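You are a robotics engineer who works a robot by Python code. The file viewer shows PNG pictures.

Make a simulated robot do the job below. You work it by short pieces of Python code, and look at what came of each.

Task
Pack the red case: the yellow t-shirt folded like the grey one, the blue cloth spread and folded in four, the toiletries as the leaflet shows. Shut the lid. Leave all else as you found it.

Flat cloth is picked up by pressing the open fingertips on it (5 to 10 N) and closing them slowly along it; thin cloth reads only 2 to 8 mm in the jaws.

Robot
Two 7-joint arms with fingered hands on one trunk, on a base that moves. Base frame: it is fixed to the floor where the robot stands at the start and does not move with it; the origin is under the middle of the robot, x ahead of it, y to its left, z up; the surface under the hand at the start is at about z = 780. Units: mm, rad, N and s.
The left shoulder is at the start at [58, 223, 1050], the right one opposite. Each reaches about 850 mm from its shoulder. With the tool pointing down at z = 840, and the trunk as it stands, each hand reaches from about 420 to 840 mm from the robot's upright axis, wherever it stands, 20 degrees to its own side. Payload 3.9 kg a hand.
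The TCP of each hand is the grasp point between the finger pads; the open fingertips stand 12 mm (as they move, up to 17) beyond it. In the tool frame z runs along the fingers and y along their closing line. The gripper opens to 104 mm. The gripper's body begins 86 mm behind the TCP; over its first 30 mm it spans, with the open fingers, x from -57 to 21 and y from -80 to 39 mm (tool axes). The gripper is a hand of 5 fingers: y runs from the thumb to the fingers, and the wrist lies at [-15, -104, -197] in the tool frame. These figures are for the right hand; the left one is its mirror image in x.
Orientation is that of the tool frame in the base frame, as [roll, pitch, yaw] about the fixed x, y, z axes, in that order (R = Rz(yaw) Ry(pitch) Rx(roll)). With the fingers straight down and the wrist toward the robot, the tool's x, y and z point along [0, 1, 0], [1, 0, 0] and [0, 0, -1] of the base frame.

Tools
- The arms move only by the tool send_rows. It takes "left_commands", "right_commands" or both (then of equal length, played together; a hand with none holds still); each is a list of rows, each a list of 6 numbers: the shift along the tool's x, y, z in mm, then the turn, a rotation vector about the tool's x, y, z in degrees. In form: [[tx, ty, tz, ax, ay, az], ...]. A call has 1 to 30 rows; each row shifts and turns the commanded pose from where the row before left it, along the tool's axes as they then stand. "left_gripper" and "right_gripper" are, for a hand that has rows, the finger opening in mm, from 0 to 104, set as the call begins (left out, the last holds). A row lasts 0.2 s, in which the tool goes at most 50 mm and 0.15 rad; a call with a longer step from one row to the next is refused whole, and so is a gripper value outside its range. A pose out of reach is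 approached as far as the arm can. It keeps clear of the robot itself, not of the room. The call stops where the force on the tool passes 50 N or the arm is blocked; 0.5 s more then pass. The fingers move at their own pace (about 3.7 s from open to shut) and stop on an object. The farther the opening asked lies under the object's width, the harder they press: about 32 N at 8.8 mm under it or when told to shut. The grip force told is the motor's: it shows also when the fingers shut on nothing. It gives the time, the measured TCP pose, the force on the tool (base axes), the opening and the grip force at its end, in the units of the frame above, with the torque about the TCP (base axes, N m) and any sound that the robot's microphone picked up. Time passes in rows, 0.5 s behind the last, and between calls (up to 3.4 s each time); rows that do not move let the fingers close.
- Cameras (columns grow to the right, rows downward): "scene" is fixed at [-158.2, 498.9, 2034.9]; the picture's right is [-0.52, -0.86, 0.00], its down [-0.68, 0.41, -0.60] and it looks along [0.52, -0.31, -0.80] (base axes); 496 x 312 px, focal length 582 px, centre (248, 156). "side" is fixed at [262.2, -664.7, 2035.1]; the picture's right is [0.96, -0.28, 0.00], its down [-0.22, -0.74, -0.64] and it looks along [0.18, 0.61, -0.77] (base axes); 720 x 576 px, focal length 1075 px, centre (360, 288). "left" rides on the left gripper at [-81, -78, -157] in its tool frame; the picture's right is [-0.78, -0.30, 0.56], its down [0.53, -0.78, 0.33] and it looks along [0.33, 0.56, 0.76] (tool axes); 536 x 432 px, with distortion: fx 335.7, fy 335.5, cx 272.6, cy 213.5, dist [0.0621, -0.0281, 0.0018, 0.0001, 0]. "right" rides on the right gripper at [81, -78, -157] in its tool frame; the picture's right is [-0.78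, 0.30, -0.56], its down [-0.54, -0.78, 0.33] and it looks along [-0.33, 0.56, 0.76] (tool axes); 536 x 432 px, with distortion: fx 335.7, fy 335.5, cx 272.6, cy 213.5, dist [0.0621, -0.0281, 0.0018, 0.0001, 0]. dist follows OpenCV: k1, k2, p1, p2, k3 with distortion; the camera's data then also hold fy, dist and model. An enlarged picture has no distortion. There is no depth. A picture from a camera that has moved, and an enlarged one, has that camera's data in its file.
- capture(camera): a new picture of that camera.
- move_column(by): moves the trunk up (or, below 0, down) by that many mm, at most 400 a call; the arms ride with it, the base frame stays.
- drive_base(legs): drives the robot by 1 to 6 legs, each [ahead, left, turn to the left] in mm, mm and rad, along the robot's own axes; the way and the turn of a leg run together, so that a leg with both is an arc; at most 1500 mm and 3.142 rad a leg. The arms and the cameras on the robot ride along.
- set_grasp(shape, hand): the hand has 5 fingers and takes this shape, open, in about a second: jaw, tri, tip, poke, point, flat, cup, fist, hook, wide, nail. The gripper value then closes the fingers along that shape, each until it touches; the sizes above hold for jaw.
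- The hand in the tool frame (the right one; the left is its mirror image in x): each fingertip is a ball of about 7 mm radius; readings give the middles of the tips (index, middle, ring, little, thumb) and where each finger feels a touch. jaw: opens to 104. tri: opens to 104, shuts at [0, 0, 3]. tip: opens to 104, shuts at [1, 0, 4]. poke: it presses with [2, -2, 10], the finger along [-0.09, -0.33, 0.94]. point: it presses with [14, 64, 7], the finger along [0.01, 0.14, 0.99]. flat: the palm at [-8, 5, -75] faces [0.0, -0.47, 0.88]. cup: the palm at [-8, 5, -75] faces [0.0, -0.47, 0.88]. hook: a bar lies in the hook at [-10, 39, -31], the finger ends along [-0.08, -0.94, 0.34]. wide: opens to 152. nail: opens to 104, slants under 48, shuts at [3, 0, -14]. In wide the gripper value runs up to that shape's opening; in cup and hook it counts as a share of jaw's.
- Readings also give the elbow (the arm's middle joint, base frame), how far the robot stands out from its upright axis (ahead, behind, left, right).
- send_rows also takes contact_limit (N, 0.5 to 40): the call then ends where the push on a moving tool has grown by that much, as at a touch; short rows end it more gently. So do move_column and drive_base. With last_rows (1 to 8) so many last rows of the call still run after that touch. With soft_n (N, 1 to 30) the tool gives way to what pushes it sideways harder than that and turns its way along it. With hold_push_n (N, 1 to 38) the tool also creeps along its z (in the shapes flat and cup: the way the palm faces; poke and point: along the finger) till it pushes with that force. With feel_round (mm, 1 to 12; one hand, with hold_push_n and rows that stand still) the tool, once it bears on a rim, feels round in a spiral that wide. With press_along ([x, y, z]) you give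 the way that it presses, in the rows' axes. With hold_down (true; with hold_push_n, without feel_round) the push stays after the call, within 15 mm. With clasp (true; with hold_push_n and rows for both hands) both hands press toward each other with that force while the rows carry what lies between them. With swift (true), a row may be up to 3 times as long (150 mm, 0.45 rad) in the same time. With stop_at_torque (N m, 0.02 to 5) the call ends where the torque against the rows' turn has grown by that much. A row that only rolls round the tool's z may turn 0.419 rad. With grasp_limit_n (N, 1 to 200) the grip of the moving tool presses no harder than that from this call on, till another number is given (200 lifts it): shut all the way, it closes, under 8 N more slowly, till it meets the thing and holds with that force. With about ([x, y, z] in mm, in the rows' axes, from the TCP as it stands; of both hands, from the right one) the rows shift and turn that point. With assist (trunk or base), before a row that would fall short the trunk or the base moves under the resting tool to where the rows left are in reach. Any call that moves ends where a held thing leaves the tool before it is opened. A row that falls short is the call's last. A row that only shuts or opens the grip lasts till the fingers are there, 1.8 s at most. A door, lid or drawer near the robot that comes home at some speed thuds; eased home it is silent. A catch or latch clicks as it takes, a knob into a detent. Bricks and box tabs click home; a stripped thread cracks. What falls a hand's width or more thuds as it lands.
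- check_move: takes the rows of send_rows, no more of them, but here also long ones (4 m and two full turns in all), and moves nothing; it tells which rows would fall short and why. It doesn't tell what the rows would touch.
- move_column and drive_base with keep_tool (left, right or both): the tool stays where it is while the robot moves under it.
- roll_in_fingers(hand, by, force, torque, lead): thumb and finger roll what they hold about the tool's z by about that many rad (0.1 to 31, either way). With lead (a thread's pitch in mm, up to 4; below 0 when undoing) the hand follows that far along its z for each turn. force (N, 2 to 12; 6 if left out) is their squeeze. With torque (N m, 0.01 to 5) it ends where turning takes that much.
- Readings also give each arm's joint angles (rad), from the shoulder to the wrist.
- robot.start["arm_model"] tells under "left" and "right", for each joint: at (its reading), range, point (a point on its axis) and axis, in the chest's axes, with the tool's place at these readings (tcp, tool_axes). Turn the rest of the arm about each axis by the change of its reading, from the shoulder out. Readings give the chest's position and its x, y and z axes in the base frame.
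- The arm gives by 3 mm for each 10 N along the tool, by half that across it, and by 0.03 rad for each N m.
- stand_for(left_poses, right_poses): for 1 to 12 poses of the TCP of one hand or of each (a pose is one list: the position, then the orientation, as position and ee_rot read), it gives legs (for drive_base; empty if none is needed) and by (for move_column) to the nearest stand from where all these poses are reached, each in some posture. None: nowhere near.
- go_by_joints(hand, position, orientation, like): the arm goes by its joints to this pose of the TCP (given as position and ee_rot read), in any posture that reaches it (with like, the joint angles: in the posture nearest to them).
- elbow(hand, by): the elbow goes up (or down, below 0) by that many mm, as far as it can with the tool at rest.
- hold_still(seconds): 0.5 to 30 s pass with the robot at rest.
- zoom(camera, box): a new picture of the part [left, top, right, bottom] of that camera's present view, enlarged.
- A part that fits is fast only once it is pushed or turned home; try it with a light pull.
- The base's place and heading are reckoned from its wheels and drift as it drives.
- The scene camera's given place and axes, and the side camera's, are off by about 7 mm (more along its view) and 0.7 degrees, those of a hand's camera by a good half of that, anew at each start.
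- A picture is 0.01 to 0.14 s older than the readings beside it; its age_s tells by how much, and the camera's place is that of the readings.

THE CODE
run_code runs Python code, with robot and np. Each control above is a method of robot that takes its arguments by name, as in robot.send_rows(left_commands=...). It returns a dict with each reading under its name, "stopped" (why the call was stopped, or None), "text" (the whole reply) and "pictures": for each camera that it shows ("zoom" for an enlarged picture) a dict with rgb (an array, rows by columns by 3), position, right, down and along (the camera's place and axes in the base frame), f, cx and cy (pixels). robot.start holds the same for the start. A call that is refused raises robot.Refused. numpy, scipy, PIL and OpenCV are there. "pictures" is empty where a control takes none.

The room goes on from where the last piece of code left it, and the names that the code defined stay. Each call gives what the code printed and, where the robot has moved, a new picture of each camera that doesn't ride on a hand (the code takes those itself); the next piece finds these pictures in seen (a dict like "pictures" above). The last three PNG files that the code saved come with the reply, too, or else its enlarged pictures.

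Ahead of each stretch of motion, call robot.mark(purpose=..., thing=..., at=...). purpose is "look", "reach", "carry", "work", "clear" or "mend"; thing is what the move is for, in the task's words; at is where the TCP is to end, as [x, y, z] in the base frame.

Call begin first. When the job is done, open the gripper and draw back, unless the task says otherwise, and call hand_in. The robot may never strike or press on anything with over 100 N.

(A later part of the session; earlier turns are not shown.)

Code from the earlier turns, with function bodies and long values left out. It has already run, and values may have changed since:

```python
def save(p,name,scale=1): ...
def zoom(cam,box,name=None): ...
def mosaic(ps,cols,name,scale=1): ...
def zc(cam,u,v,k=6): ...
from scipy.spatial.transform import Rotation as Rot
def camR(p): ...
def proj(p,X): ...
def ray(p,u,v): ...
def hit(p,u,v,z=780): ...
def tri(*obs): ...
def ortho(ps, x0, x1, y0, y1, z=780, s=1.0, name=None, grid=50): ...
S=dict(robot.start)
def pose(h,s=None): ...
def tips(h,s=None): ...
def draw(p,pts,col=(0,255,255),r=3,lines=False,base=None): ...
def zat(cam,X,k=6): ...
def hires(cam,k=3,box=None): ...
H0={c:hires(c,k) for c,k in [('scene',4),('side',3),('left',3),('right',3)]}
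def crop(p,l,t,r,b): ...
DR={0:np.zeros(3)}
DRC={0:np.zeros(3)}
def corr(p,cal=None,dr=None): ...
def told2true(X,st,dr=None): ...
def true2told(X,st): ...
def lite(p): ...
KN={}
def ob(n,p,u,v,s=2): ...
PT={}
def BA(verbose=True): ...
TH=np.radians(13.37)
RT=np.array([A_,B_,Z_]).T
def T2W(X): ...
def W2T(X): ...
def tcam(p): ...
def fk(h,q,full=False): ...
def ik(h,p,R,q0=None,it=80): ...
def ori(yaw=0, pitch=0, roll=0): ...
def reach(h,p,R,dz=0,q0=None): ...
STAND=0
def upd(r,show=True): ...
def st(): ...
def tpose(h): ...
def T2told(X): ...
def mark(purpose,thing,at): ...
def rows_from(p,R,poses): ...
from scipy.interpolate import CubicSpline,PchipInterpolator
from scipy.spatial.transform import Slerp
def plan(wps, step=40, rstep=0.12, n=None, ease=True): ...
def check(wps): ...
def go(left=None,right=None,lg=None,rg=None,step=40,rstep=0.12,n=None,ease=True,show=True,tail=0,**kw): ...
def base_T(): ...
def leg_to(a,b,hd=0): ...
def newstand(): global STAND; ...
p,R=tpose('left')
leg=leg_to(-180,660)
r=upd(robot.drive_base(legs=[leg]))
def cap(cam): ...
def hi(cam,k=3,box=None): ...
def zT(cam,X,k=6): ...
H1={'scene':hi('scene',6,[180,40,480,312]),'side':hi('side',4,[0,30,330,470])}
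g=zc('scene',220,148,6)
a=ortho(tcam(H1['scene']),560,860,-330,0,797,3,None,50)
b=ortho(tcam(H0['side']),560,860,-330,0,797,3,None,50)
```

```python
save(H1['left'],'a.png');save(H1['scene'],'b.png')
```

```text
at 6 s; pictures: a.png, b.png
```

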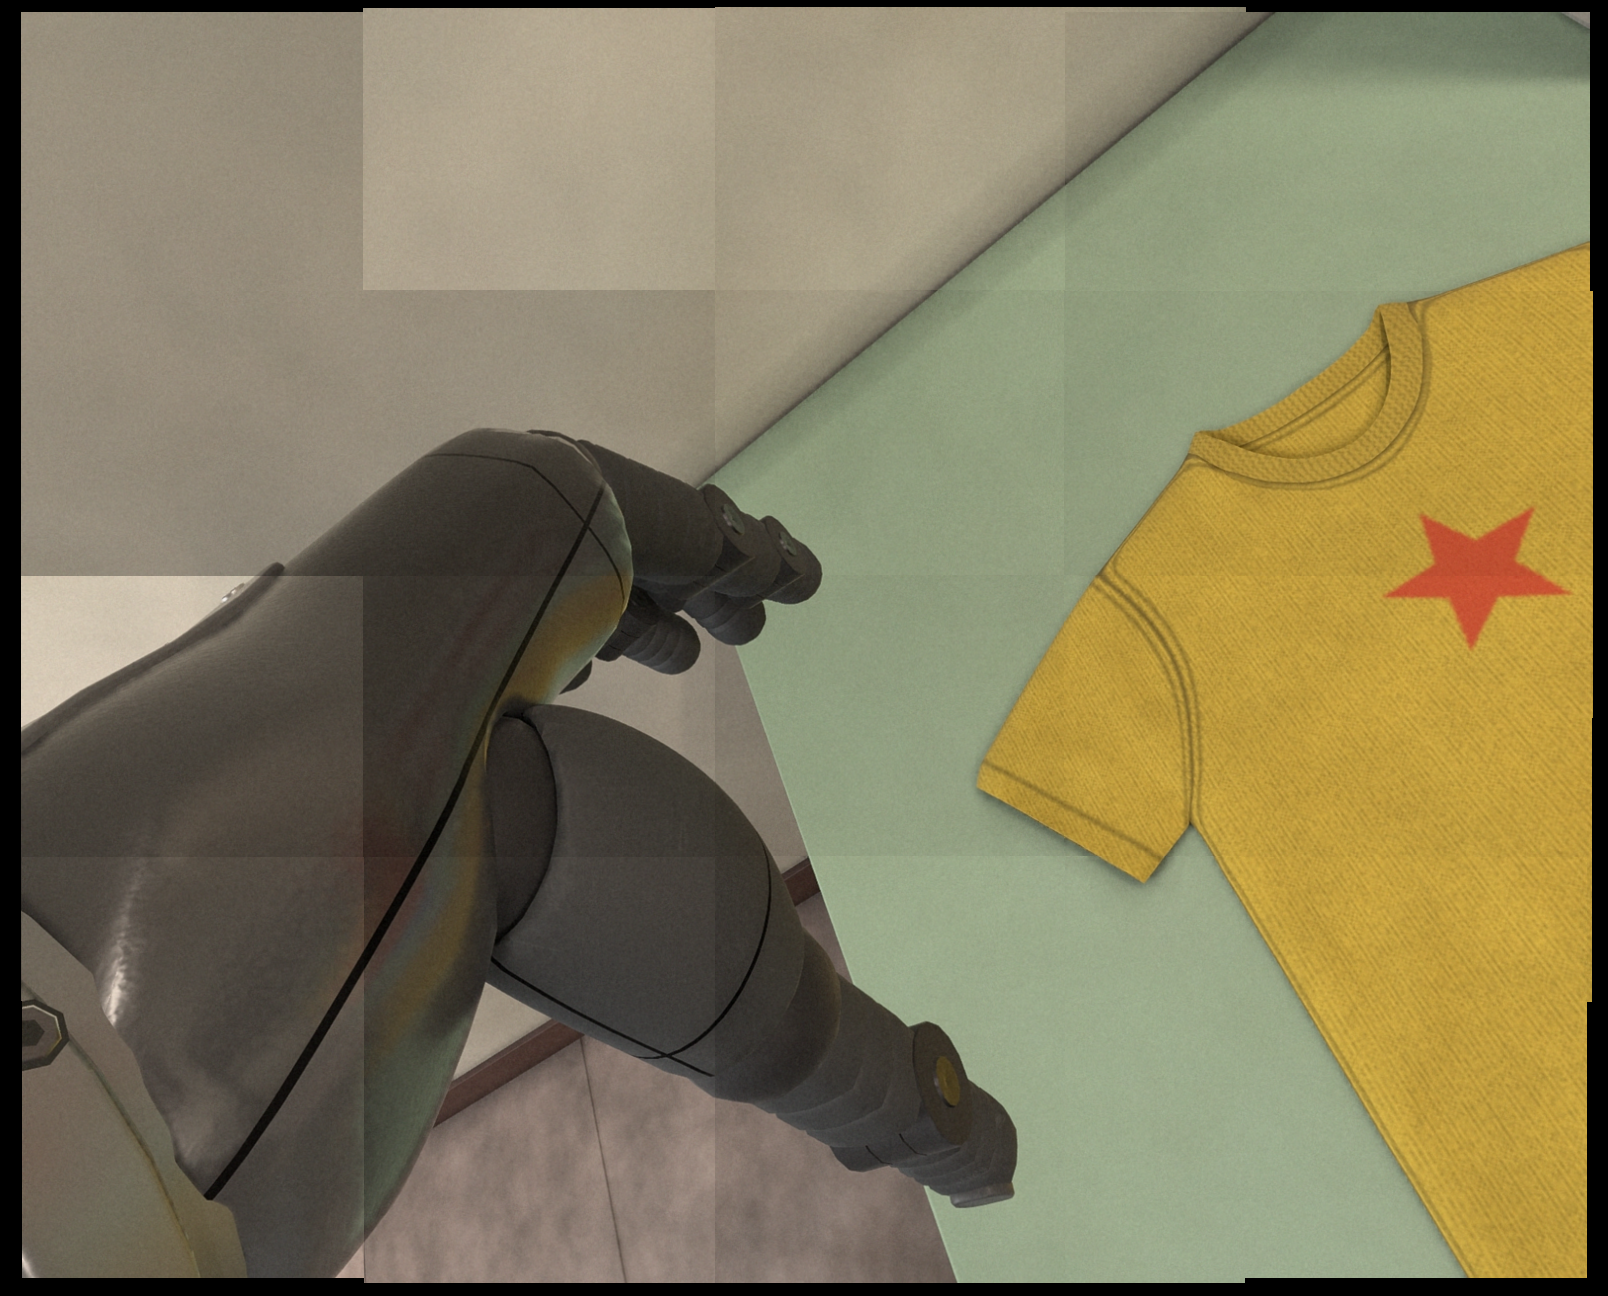

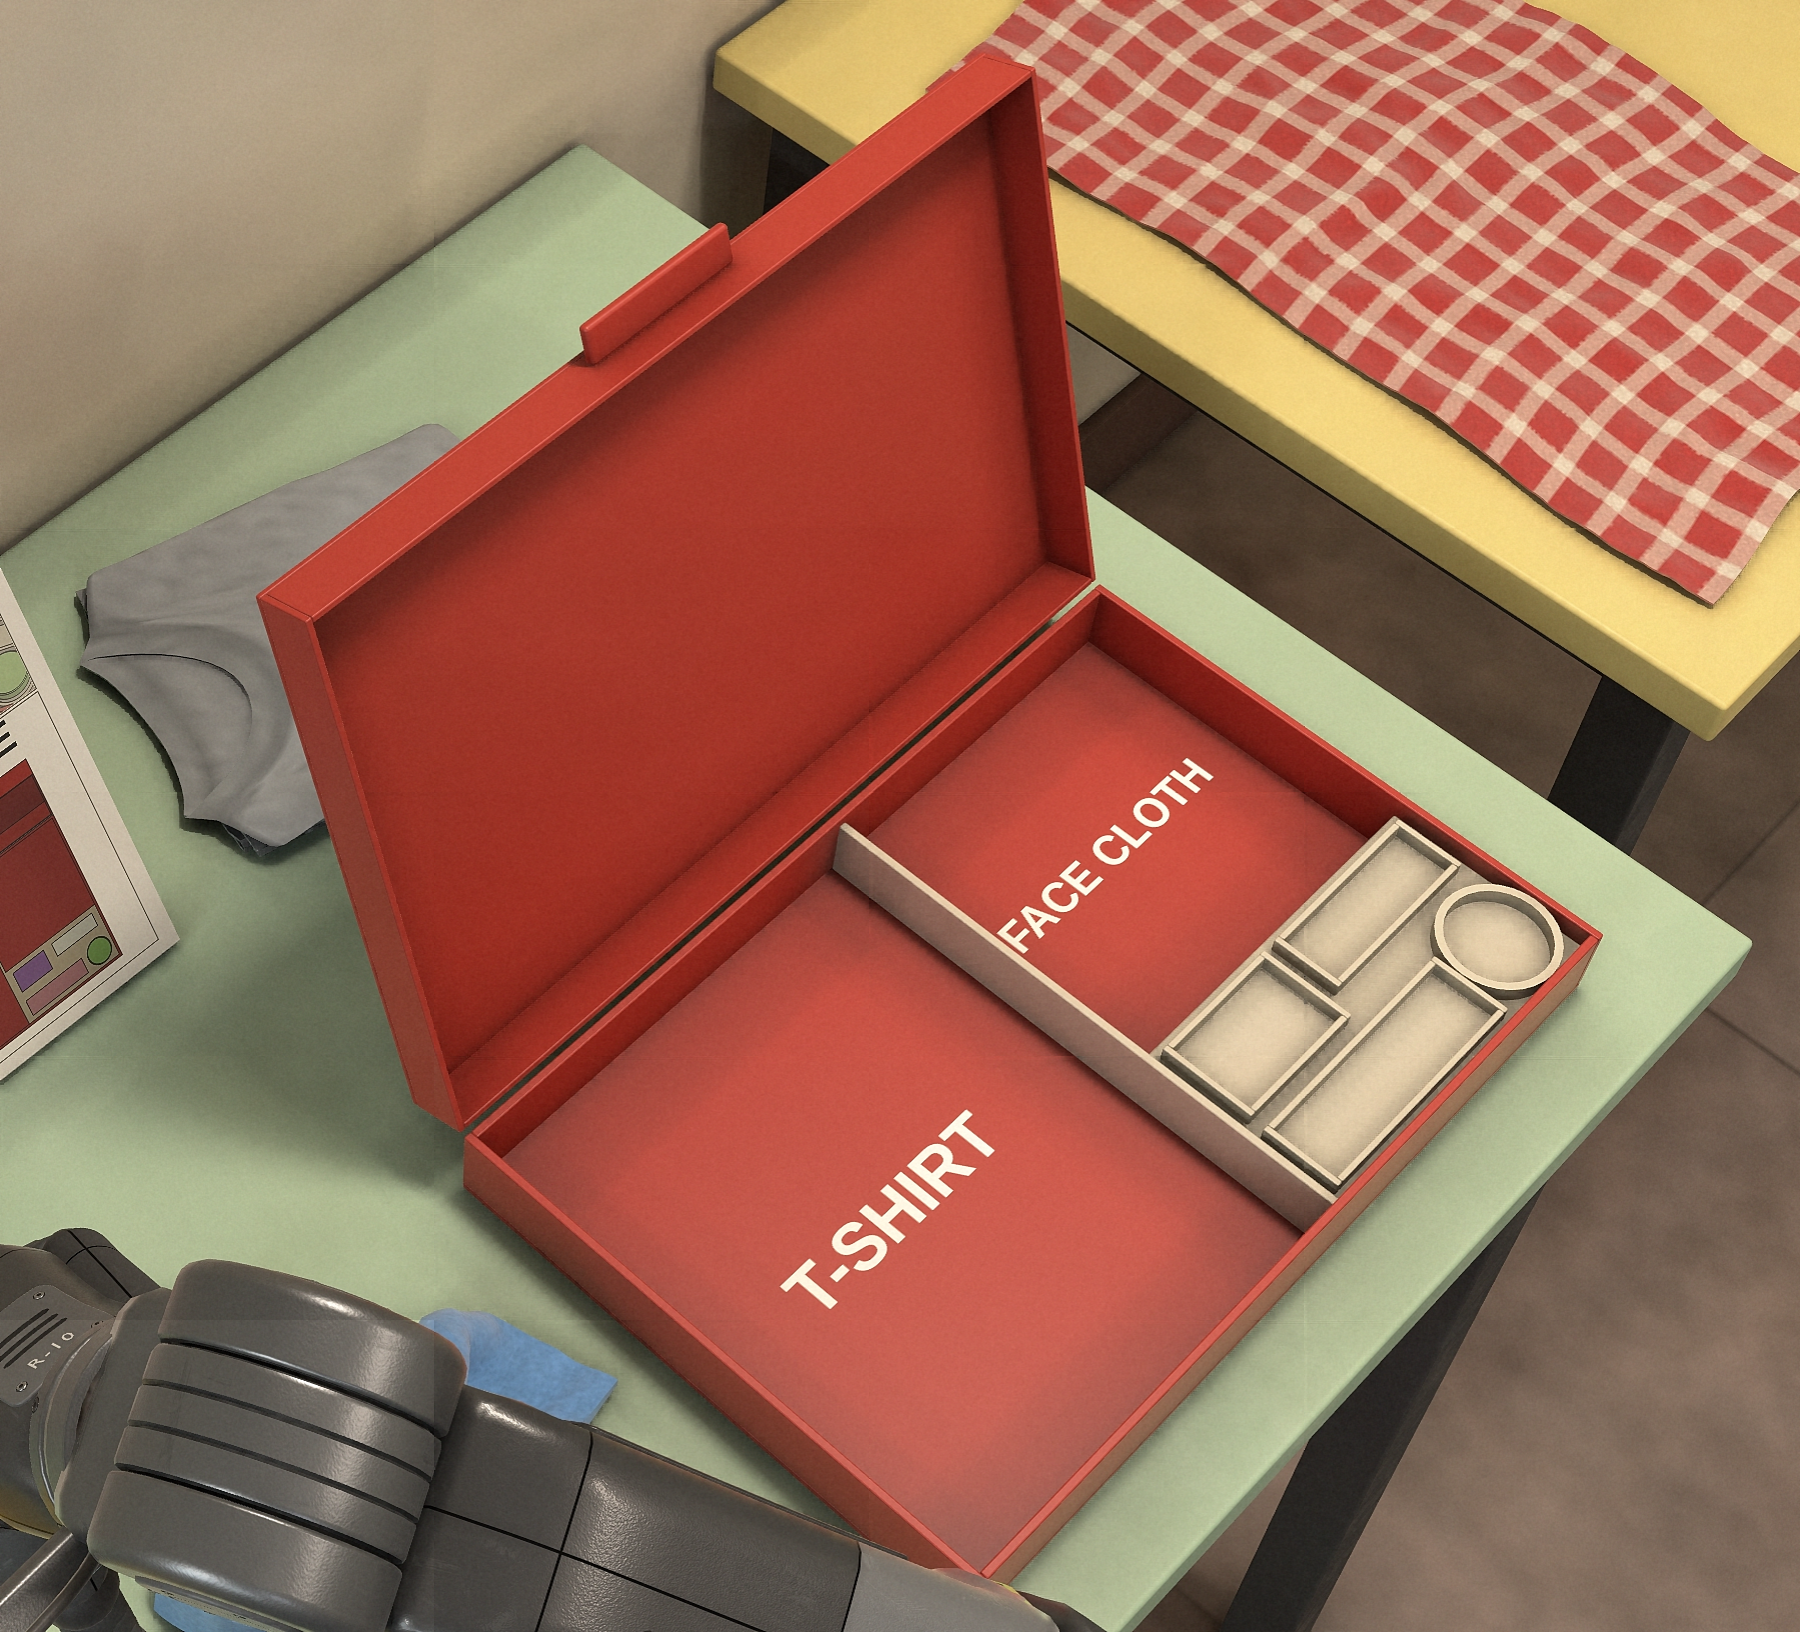

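```python
s1,c1,L1,R1=H1['side'],H1['scene'],H1['left'],H1['right']
for n,l in {
'leafTR':[(R1,1350,434)],'p4TR':[(R1,1299,464)],'g5':[(R1,599,420),(s1,1239,702)],'a5':[(R1,613,393),(s1,1256,666)],'a2':[(R1,895,321)],'a3':[(R1,1023,428)],
'pinkBR':[(R1,715,630),(s1,1228,985)],'pinkBL':[(R1,560,521),(s1,1101,798)],'pinkFL':[(R1,535,556),(s1,1038,821)],'pinkFR':[(R1,700,661),(s1,1165,1011)],
'purBL':[(R1,73,827),(s1,421,866)],'purBR':[(R1,214,902),(s1,466,972)],'purFR':[(R1,152,984),(s1,375,1001)],
'leafBL':[(R1,482,396),(s1,1142,667),(H0['scene'],291,1216)],
'leafBR':[(R1,1003,747),(c1,176,940)],
'blueA':[(R1,460,1125),(s1,505,1275)],'blueB':[(R1,703,875),(s1,979,1247)],
'st1':[(L1,1420,514),(s1,645,463)],'st2':[(L1,1535,507),(s1,622,535)],'st3':[(L1,1572,593),(s1,516,551)],'st4':[(L1,1471,651),(s1,476,488)],'st5':[(L1,1383,597),(s1,555,435)],
'colL':[(L1,1196,432),(s1,838,308)],'colR':[(L1,1380,305),(s1,947,454),(R1,195,229)],
'lidLrim':[(c1,313,625)],'lidLback':[(c1,257,598)],'lidRrim':[(c1,1034,68)],'baseBL':[(c1,464,1136)],'baseBR':[(c1,1099,586)],
'Ttop':[(c1,780,1287),(R1,986,1227)],
}.items():
    for p,u,v in l: ob(n,p,u,v,2)
tr=tips('right');KN['Rth1']=(tr[4],STAND,3.0);ob('Rth1',s1,205,506,5);ob('Rth1',R1,668,1170,8)
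BA()
for n in PT: print(n,W2T(PT[n]))
print(base_T())
a=ortho([tcam(L1),tcam(s1)],120,720,300,1020,786,2,'a.png',50)
a=ortho([tcam(s1),tcam(L1)],120,720,300,1020,786,2,'b.png',50)
```

```text
res pinkBR right [ 0.8 -3.1]
res lidLrim scene [-2.  -2.9]
scene [ 2.  -5.6  0.8] [0.49, 0.39, 0.13]
side [1.8 2.5 1.2] [0.36, 0.31, 0.11]
left [-3.1  3.1  0.3] [-0.05, -0.08, -0.07]
right [ 2.7 -1.3  1.9] [-0.05, 0.11, 0.02]
drift 1 [1.  0.1] 0.49
Hletter [ 361.8 -389.8  779.4]
Lix0 [ 595.8   -8.7 1063. ]
Lth0 [ 481.2   24.  1063.7]
Rix0 [ 469.4 -456.4 1126.4]
Rth0 [ 352.7 -433.7 1127.7]
Ttop [327.7 -60.8 783.2]
a2 [709.3 258.3 940.1]
a3 [708.7 157.8 940. ]
a5 [643.9 359.4 825.7]
baseBL [450.9  -4.3 819.1]
baseBR [ 451.5 -411.9  817.6]
blueC [344.   18.6 788.5]
g4 [694.   16.4 917.1]
g5 [634.7 356.9 811.3]
leafTL [ 770.   416.6 1044.7]
leafTR [ 768.    -0.6 1043.5]
lidLback [ 560.9   -3.7 1065.5]
lidLrim [ 533.7   -4.6 1075. ]
lidRback [ 561.4 -411.7 1066.8]
lidRrim [ 535.7 -411.  1074.4]
p1TL [ 755.   407.8 1018.6]
p4TR [ 752.5    7.7 1017.4]
pinkBR [564.6 238.7 800.3]
standBR [812.   -0.5 780.4]
ytab [ 838.1 -586.1  779.5]
Rth1 [ 263.2  313.3 1126.9]
blueA [278.4 253.1 793.6]
blueB [432.6 184.4 786.6]
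colL [609.6 684.6 781.5]
colR [609.9 575.9 781.2]
leafBL [621.2 417.5 785.1]
leafBR [620.7  -0.  783.6]
pinkBL [567.  346.7 801.9]
pinkFL [540.3 348.7 801. ]
pinkFR [538.6 239.3 800.3]
purBL [324.1 447.  800.7]
purBR [319.4 388.3 800.2]
purFR [284.  390.9 801.4]
st1 [494.8 630.  785.9]
st2 [468.7 593.7 786.2]
st3 [426.8 607.3 785.9]
st4 [426.7 652.1 785.1]
st5 [468.6 665.7 785.6]
(array([-170.4,  662.3]), np.float64(-0.018776550981244117))
at 6 s; pictures: a.png, b.png
```

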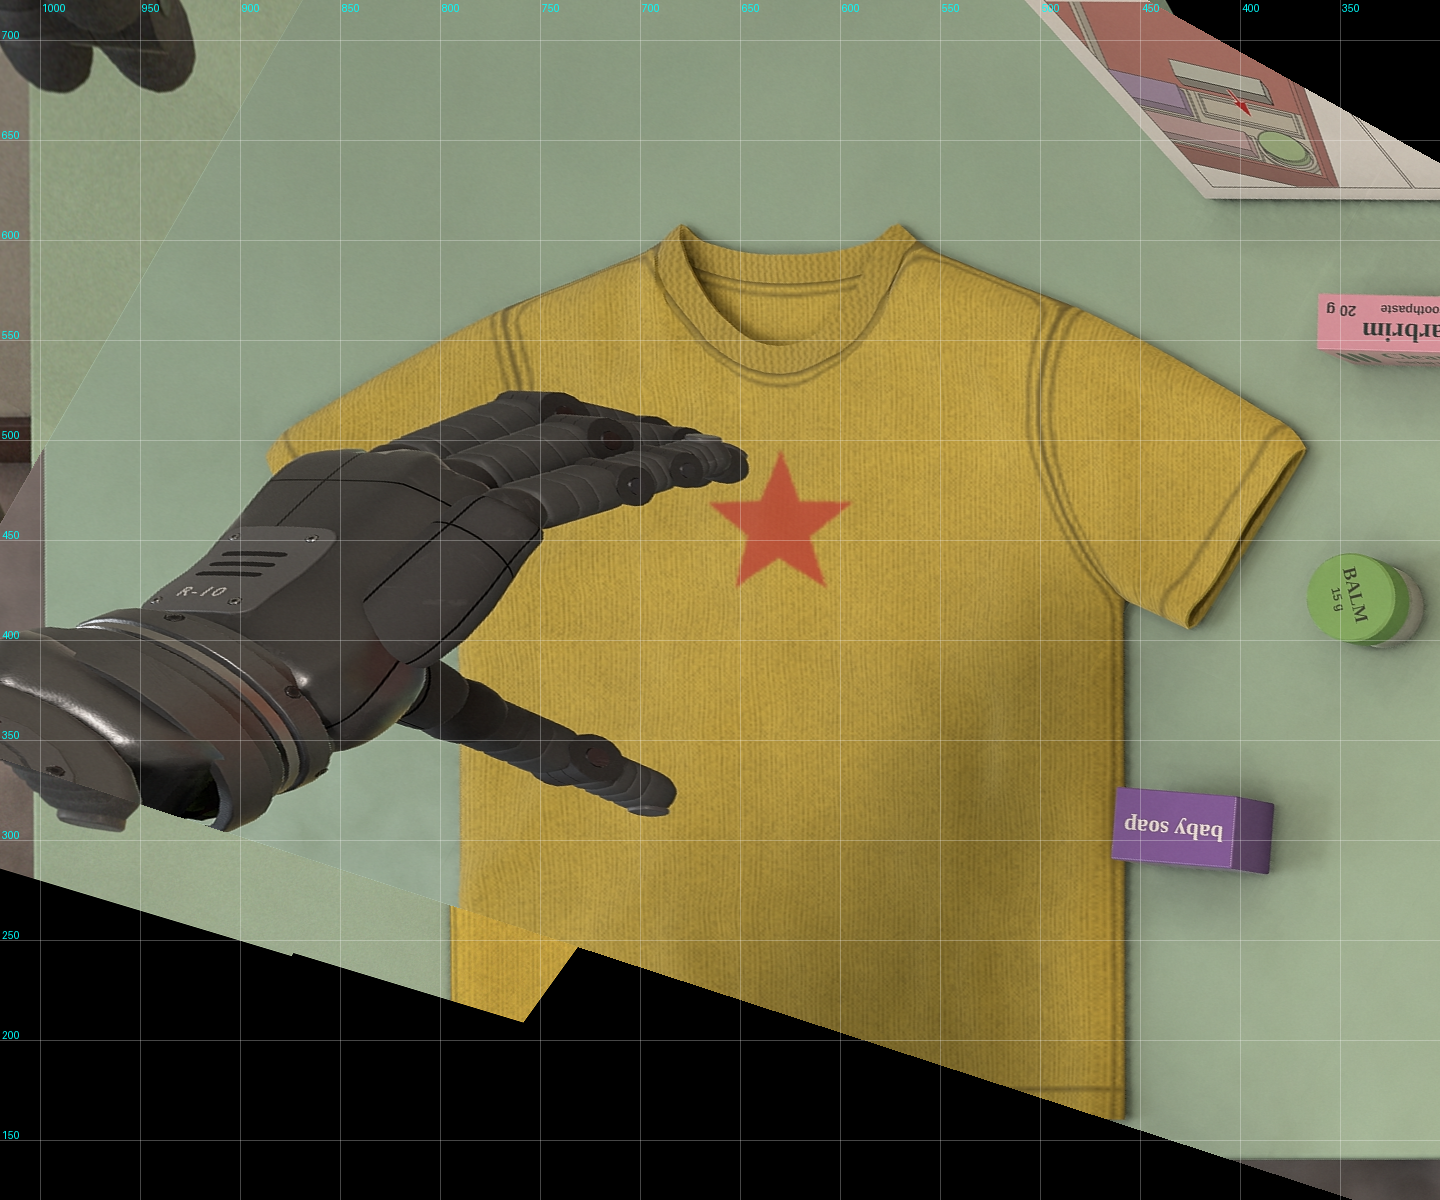

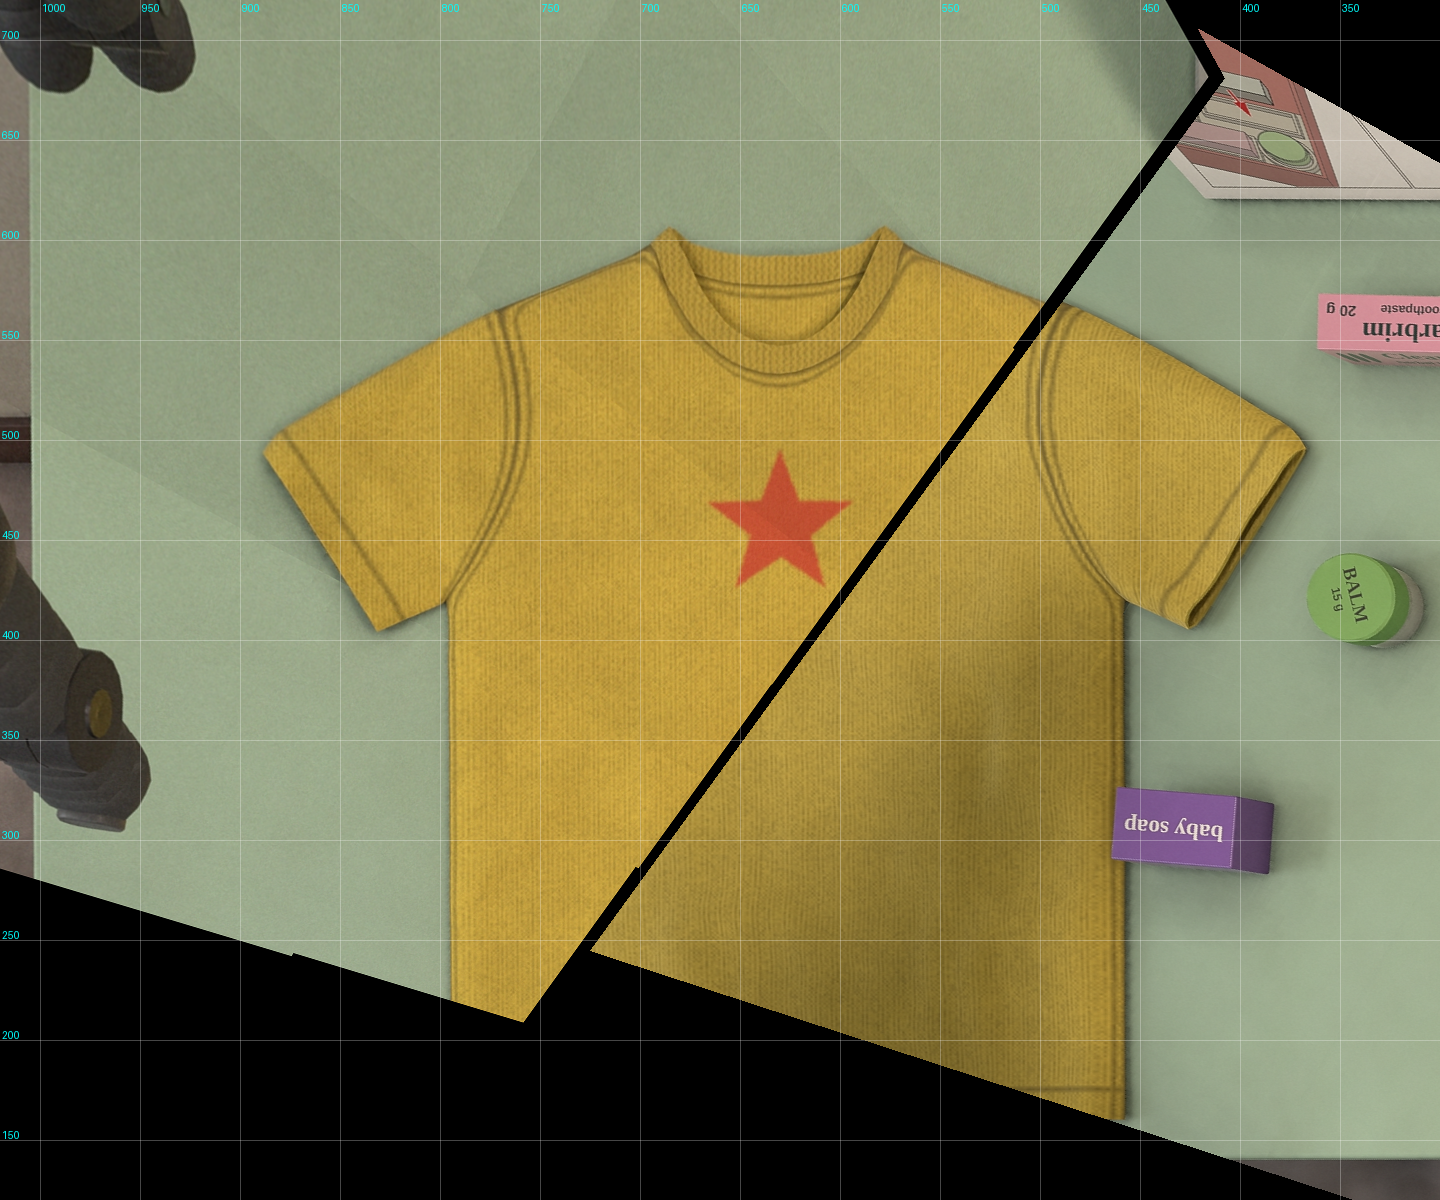

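```python
def seq(pts): return [(np.array(p,float),ori(*o)) for p,o in pts]
for yaw in (0,25):
  print('--- yaw',yaw)
  check({'left':seq([([196,772,850],(-yaw,0)),([196,772,792],(-yaw,0)),([300,850,1100],(-yaw,0)),([330,873,1250],(-yaw,0)),([180,873,1240],(-yaw,0)),([330,873,1090],(-yaw,0)),([480,873,930],(-yaw,0)),([590,873,810],(-yaw,0))]),
       'right':seq([([196,486,850],(yaw,0)),([196,486,792],(yaw,0)),([300,564,1100],(yaw,0)),([330,587,1250],(yaw,0)),([180,587,1240],(yaw,0)),([330,587,1090],(yaw,0)),([480,587,930],(yaw,0)),([590,587,810],(yaw,0))])})
```

```text
--- yaw 0
left hand would fall short: row 1, 2 (row 1: joint 4 at its end (1 is at the shoulder); short by 21.0 mm and 0.0 rad; another posture of the arm reaches the last pose; with assist the robot looks for a place from which the rows are in reach)
right hand would fall short: row 1, 2, 3 (row 1: joint 4 at its end (1 is at the shoulder); short by 53.0 mm and 0.0 rad; another posture of the arm reaches the last pose; with assist the robot looks for a place from which the rows are in reach)
left fingertips at the last pose, as now bent (base frame): [[432.0, 986.0, 807.0], [430.0, 1003.0, 806.0], [427.0, 1020.0, 810.0], [421.0, 1034.0, 829.0], [317.0, 966.0, 808.0]]
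right fingertips at the last pose, as now bent (base frame): [[493.0, 719.0, 808.0], [497.0, 703.0, 807.0], [501.0, 686.0, 811.0], [503.0, 671.0, 830.0], [380.0, 688.0, 809.0]]
--- yaw 25
left hand would fall short: row 1, 2 (row 1: joint 4 at its end (1 is at the shoulder); short by 21.0 mm and 0.017 rad; another posture of the arm reaches the last pose; with assist the robot looks for a place from which the rows are in reach)
right hand would fall short: row 1, 2, 8 (row 1: joint 4 at its end (1 is at the shoulder); short by 19.0 mm and 0.017 rad; another posture of the arm reaches the last pose; with assist the robot looks for a place from which the rows are in reach)
left fingertips at the last pose, as now bent (base frame): [[430.0, 961.0, 807.0], [435.0, 977.0, 806.0], [439.0, 994.0, 810.0], [439.0, 1009.0, 829.0], [317.0, 991.0, 808.0]]
right fingertips at the last pose, as now bent (base frame): [[480.0, 741.0, 808.0], [491.0, 728.0, 807.0], [501.0, 715.0, 811.0], [509.0, 702.0, 830.0], [391.0, 664.0, 809.0]]
at 6 s; pictures: scene, side
```

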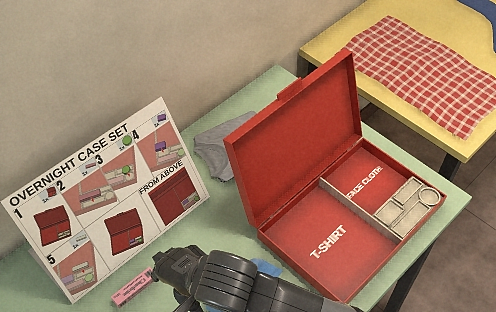

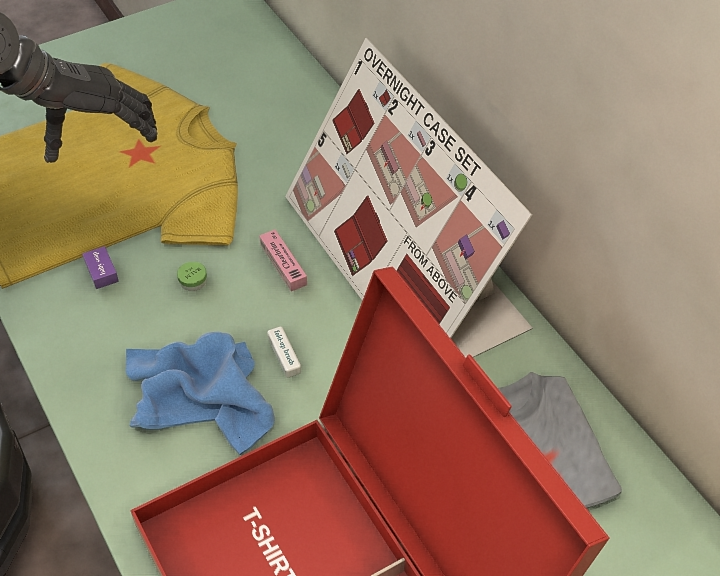

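```python
mark('reach','yellow t-shirt',tpose('left')[0]+[0,0,110])
r=upd(robot.move_column(by=110));print(S['chest position'],S['chest axes'],S['robot x, y, heading'],S['trunk travel left (down, up)'])
def check(wps):
    kw={h+'_commands':rows_from(*tpose(h),[(np.array(p,float),R) for p,R in w]) for h,w in wps.items()}
    r=robot.check_move(**kw);print('\n'.join(l for l in r['text'].split('\n') if 'fingertips' not in l));return r
for yaw in (0,15,30):
  print('--- yaw',yaw)
  check({'left':seq([([290,772,1000],(-yaw,0)),([196,772,815],(-yaw,0)),([196,772,792],(-yaw,0)),([300,850,1000],(-yaw,0)),([330,873,1250],(-yaw,0)),([180,873,1240],(-yaw,0)),([330,873,1090],(-yaw,0)),([480,873,930],(0,0)),([590,873,810],(0,0))]),
       'right':seq([([290,486,1000],(yaw,0)),([196,486,815],(yaw,0)),([196,486,792],(yaw,0)),([300,564,1000],(yaw,0)),([330,587,1250],(yaw,0)),([180,587,1240],(yaw,0)),([330,587,1090],(yaw,0)),([480,587,930],(0,0)),([590,587,810],(0,0))])})
```

```text
t 8.4 stopped None
  left T [ 348.2  803.4 1246.4] z-axis [-0.0, -0.0, -1.0] y-axis [1.0, -0.02, -0.0] F [0.1 0.1 0.1] gap 103.7 grip 0.1
  right T [ 323.8  310.6 1238.7] z-axis [-0.0, -0.0, -1.0] y-axis [1.0, -0.02, -0.0] F [-0.1 -0.4  0.3] gap 103.7 grip 0.2
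[-338.0, 599.2, 1168.6] [[0.9778, 0.2047, -0.0455], [-0.2048, 0.9788, 0.001], [0.0447, 0.0083, 0.999]] [-320.0, 604.9, 0.206] [-284.0, 107.0]
--- yaw 0
left hand would fall short: row 9 (row 9: the arm is stretched; short by 22.0 mm and 0.0 rad; the last pose is in reach with the trunk moved by -150.0 mm; with assist the robot looks for a place from which the rows are in reach)
right hand would fall short: row 9 (row 9: the arm is stretched; short by 51.0 mm and 0.0 rad; the last pose is in reach with the trunk moved by -200.0 mm; with assist the robot looks for a place from which the rows are in reach)
--- yaw 15
left hand would fall short: row 9 (row 9: the arm is stretched; short by 23.0 mm and 0.0 rad; the last pose is in reach with the trunk moved by -150.0 mm; with assist the robot looks for a place from which the rows are in reach)
right hand would fall short: row 9 (row 9: the arm is stretched; short by 51.0 mm and 0.0 rad; the last pose is in reach with the trunk moved by -200.0 mm; with assist the robot looks for a place from which the rows are in reach)
--- yaw 30
left hand would fall short: row 9 (row 9: the arm is stretched; short by 23.0 mm and 0.0 rad; the last pose is in reach with the trunk moved by -150.0 mm; with assist the robot looks for a place from which the rows are in reach)
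right hand would fall short: row 9 (row 9: the arm is stretched; short by 51.0 mm and 0.0 rad; the last pose is in reach with the trunk moved by -200.0 mm; with assist the robot looks for a place from which the rows are in reach)
at 8 s; pictures: scene, side
```

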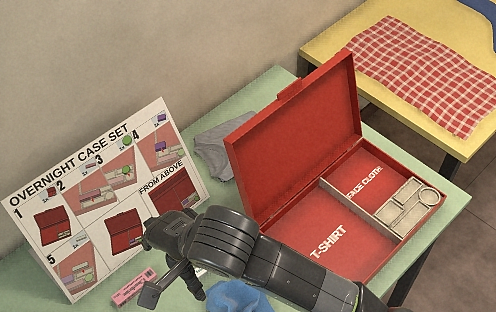

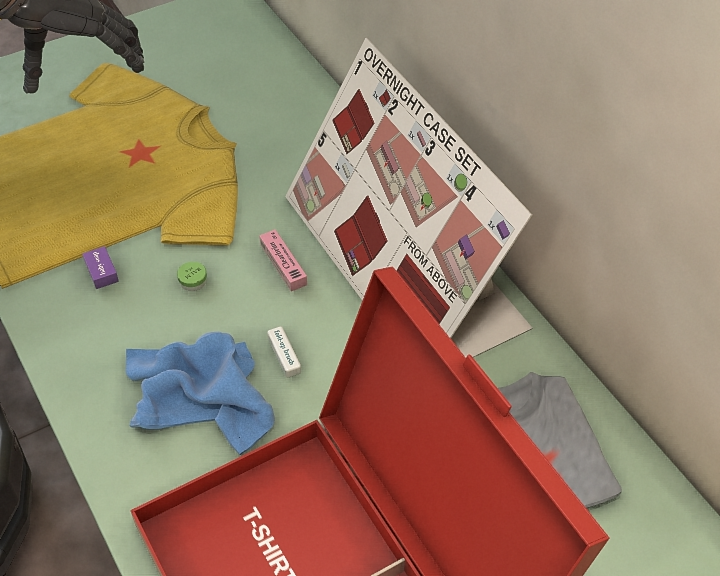

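```python
mark('reach','yellow t-shirt',[197,772,792])
go(left=seq([([250,778,1000],(0,0)),([197,772,835],(0,0))]),right=seq([([250,470,1000],(0,0)),([197,486,835],(0,0))]),lg=40,rg=40)
def tipsT(h):
    p,R=tpose(h);return p+np.array(S[h+'_fingertips'])@R.T
print(tipsT('left'),tipsT('right'))
l,r_=cap('left'),cap('right')
def foot(h,z=783):
    t=tipsT(h).copy();t[:,2]=z;return t
mosaic([draw(tcam(l),foot('left')),draw(tcam(r_),foot('right'))],2,'a.png',1.6)
ortho([tcam(cap('side')),tcam(l),tcam(r_)],100,450,400,860,783,2,'b.png');
```

```text
t 12.3 stopped None
  left T [195.8 774.6 835.8] z-axis [0.0, 0.0, -1.0] y-axis [1.0, 0.0, 0.0] F [ 0.1 -0.1  0.3] gap 40.7 grip 0.1
  right T [195.2 488.5 837.4] z-axis [-0.0, 0.01, -1.0] y-axis [1.0, -0.0, -0.0] F [-0.2 -0.1  0.4] gap 40.6 grip 0.1
  rows 14 err {'left': [-1.2, 2.6, 0.8], 'right': [-1.8, 2.5, 2.4]}
[[222.4 768.5 832. ]
 [222.5 785.5 832.3]
 [222.7 801.9 835.4]
 [225.6 817.  847.4]
 [168.8 774.8 833.2]] [[222.5 494.6 833.6]
 [222.  477.9 832.9]
 [223.3 461.3 837. ]
 [224.9 444.8 849. ]
 [168.5 489.  835. ]]
at 12 s; pictures: scene, side, a.png, b.png
```

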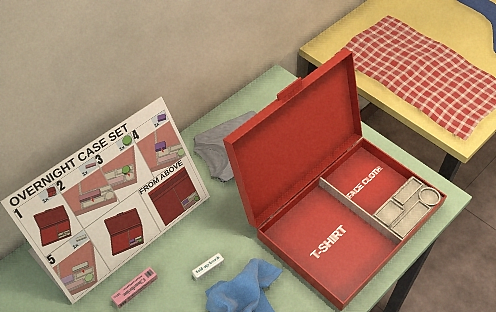

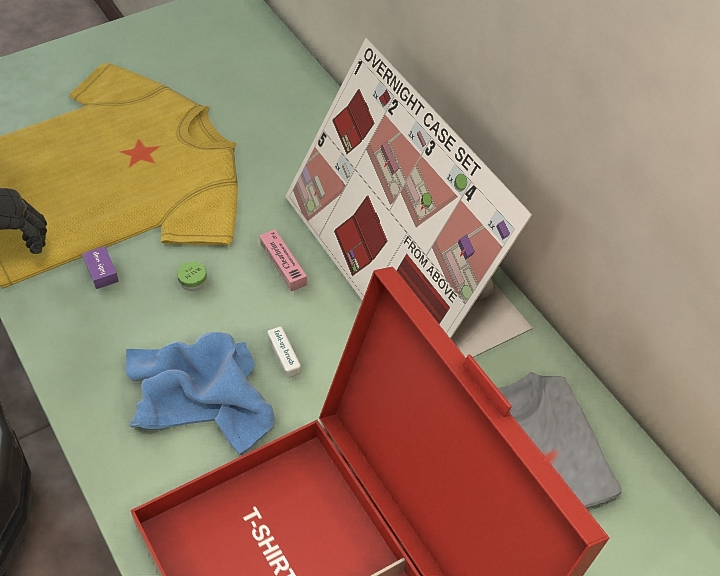

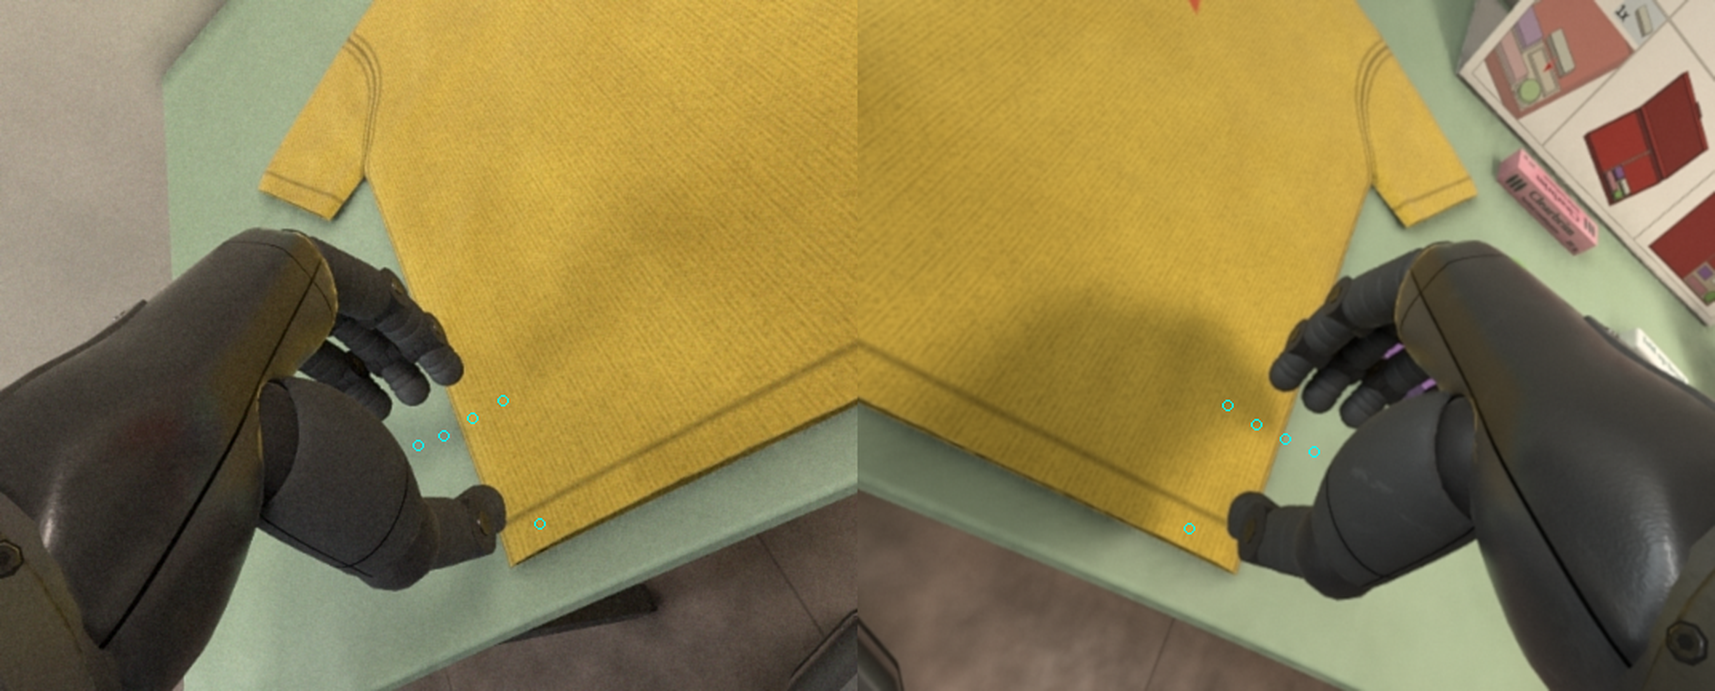

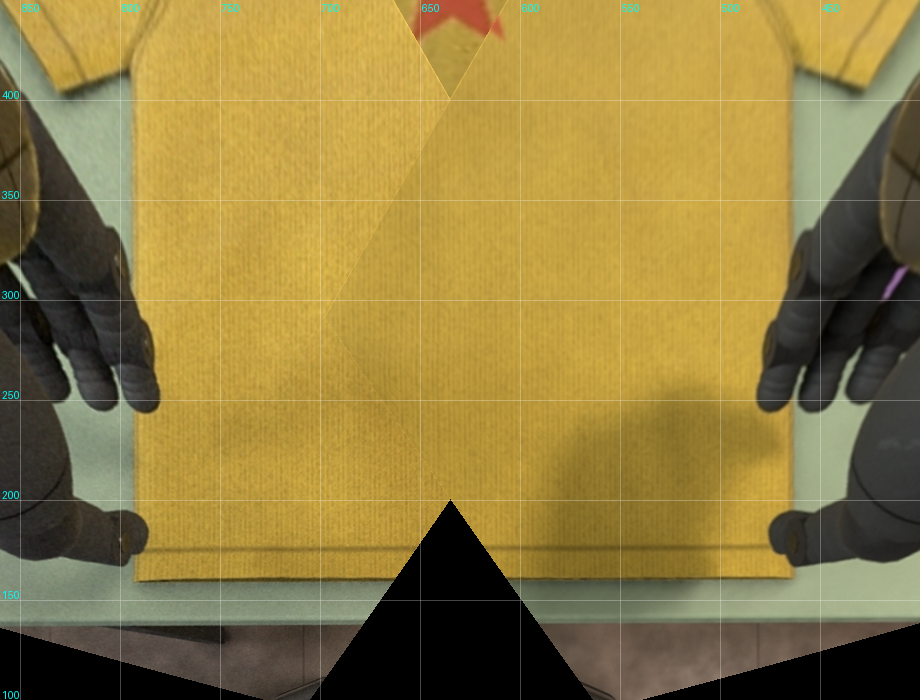

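```python
print('leg foot',hit(tcam(l),655/1.6,600/1.6,0),'base corner',hit(tcam(l),820/1.6,640/1.6,300))
def still(hands,n,show=True,**kw):
    a={h+'_commands':[[0.]*6]*n for h in hands}
    r=upd(robot.send_rows(**a,**kw),show);return r
def extra(r): print('\n'.join(x for x in r['text'].split('\n') if not any(k in x for k in('_position','_ee_rot','joint angles','elbow','trunk travel','robot x','stands out','chest ','_shape','fingertips:'))))
go(left=seq([([197,771,799],(0,0))]),right=seq([([197,486,799],(0,0))]),step=15)
r=still(['left','right'],5,hold_push_n=7)
r=still(['left','right'],10,hold_push_n=7,left_gripper=0,right_gripper=0);extra(r)
print(tipsT('left'),tipsT('right'))
mosaic([zT('left',tpose('left')[0],2.5),zT('right',tpose('right')[0],2.5)],2,'a.png',1.6)
```

```text
leg foot [179.4 941.9   0. ] base corner [ 83.3 743.  300. ]
t 13.7 stopped None
  left T [197.1 770.6 799. ] z-axis [0.0, 0.0, -1.0] y-axis [1.0, 0.0, 0.0] F [-0.1 -0.1  0.1] gap 40.7 grip 0.2
  right T [197.  485.9 799.4] z-axis [0.01, 0.0, -1.0] y-axis [1.0, 0.01, 0.01] F [-0.1 -0.1  0.1] gap 40.6 grip 0.0
  rows 5 err {'left': [0.1, -0.4, 0.0], 'right': [0.0, -0.1, 0.4]}
t 15.3 stopped None
  left T [197.1 770.2 793.2] z-axis [0.0, -0.01, -1.0] y-axis [1.0, -0.01, 0.0] F [ 0.3 -0.4  8.3] gap 39.8 grip 0.0
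  right T [197.  486.2 793.5] z-axis [0.0, -0.0, -1.0] y-axis [1.0, 0.01, 0.0] F [-0.2 -0.3  9. ] gap 39.0 grip 0.2
t 19.3 stopped None
  left T [197.1 769.4 793.4] z-axis [0.0, -0.01, -1.0] y-axis [1.0, -0.01, 0.0] F [-0.2 -0.8  7. ] gap 0.0 grip 31.7
  right T [196.2 486.1 793.8] z-axis [0.0, -0.0, -1.0] y-axis [1.0, 0.01, 0.0] F [-0.6 -0.4  6.9] gap 0.0 grip 31.9
t: 19.3
left_ft_force: [-0.2, -0.8, 7.0]
left_mean force: [-0.39, -0.82, 6.65]
left_ft_torque: [0.01, -0.01, 0.02]
left_finger_gap: 0.0
left_gripper_force: 31.7
right_ft_force: [-0.6, -0.4, 6.9]
right_mean force: [-0.59, -0.55, 6.88]
right_ft_torque: [0.01, 0.03, 0.0]
right_finger_gap: 0.0
right_gripper_force: 31.9
left joints allow a turn about the tool's z of: [1.222, -1.396]
right joints allow a turn about the tool's z of: [5.236, -1.047]
[[202.2 762.  788.9]
 [199.3 782.6 788.9]
 [197.4 796.7 792.5]
 [199.3 811.9 804.2]
 [190.7 769.7 790.1]] [[200.9 493.8 788. ]
 [200.5 479.  790.1]
 [196.3 459.  793.2]
 [198.4 443.2 806.1]
 [188.5 487.  790.9]]
at 20 s; pictures: scene, side, a.png
```

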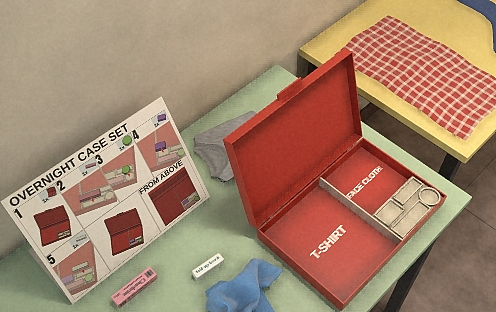

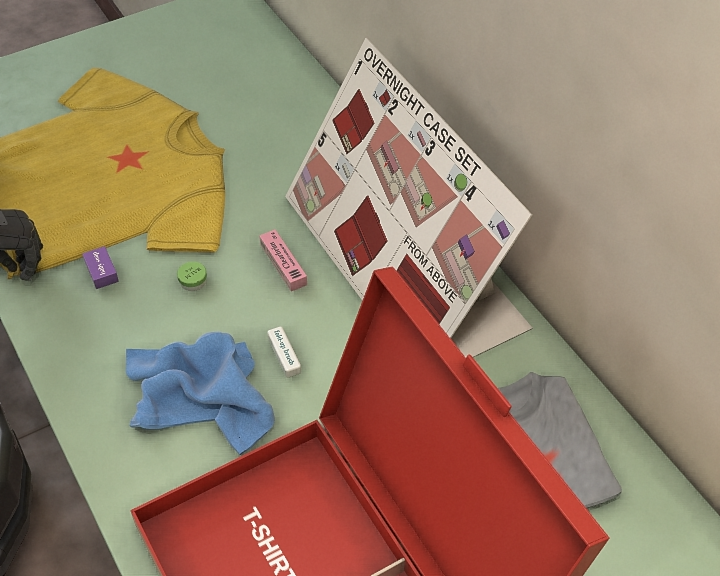

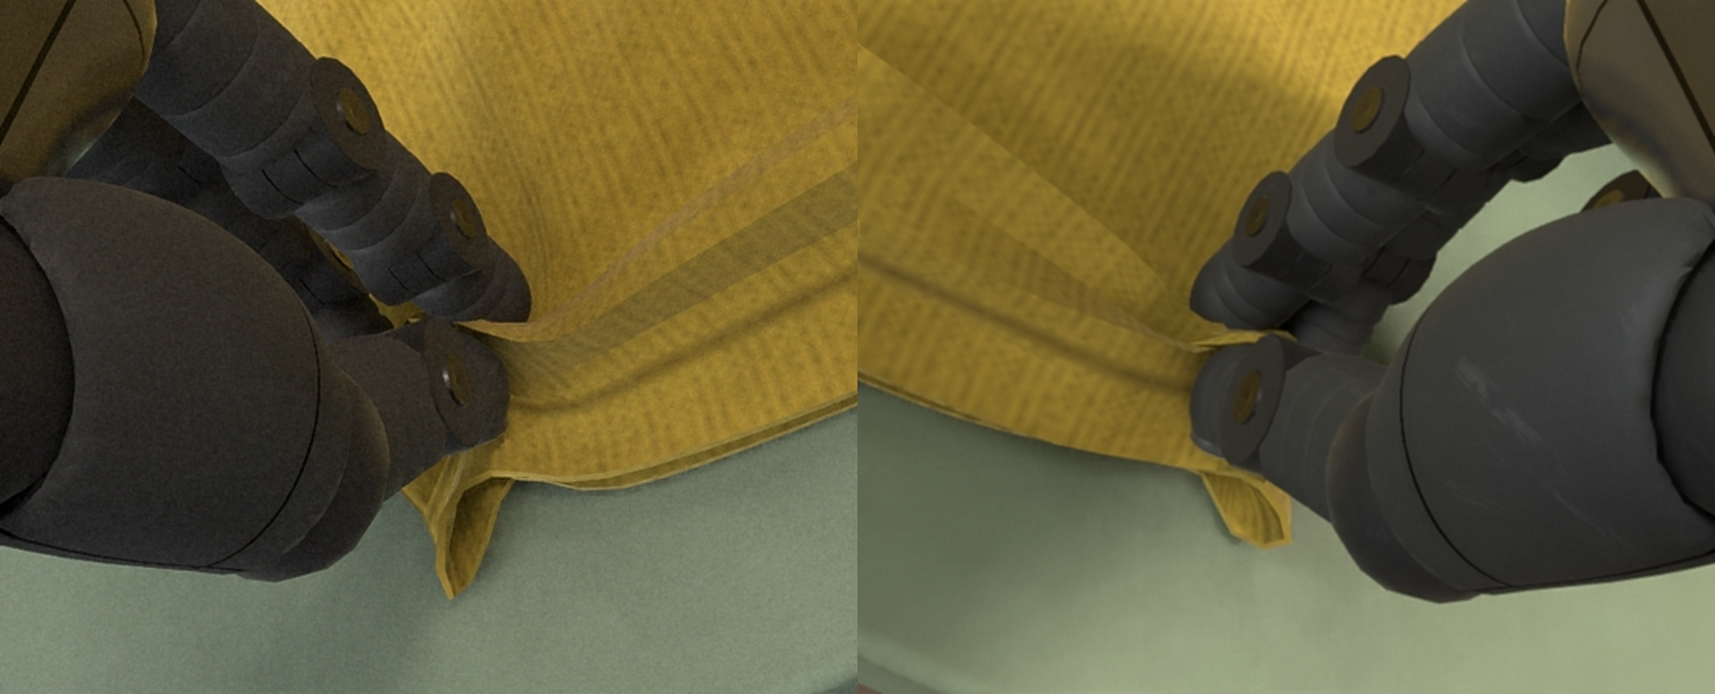

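```python
def both(pts,half,oL=None,oR=None):
    # pts: list of (a,b,z,pitch)
    L=[(np.array([a,b+half,z],float),ori(-(oL or 0),pt)) for a,b,z,pt in pts]
    R=[(np.array([a,b-half,z],float),ori(oR or 0,pt)) for a,b,z,pt in pts]
    return dict(left=L,right=R)
mark('work','yellow t-shirt',[320,790,1020])
r=go(**both([(205,628,830,0),(260,633,920,0),(320,650,1020,0)],142),step=28)
mosaic([cap('left'),cap('right')],2,'a.png',1.6)
```

```text
t 23.2 stopped None
  left T [ 321.5  792.1 1015. ] z-axis [-0.01, 0.01, -1.0] y-axis [1.0, 0.0, -0.01] F [ 0.3 -0.4  0. ] gap 0.0 grip 32.4
  right T [ 321.5  507.5 1016. ] z-axis [0.0, -0.0, -1.0] y-axis [1.0, -0.0, 0.0] F [-0.2  0.3  0. ] gap 0.0 grip 31.4
  rows 12 err {'left': [1.5, 0.1, -5.0], 'right': [1.5, -0.5, -4.0]}
at 23 s; pictures: scene, side, a.png
```

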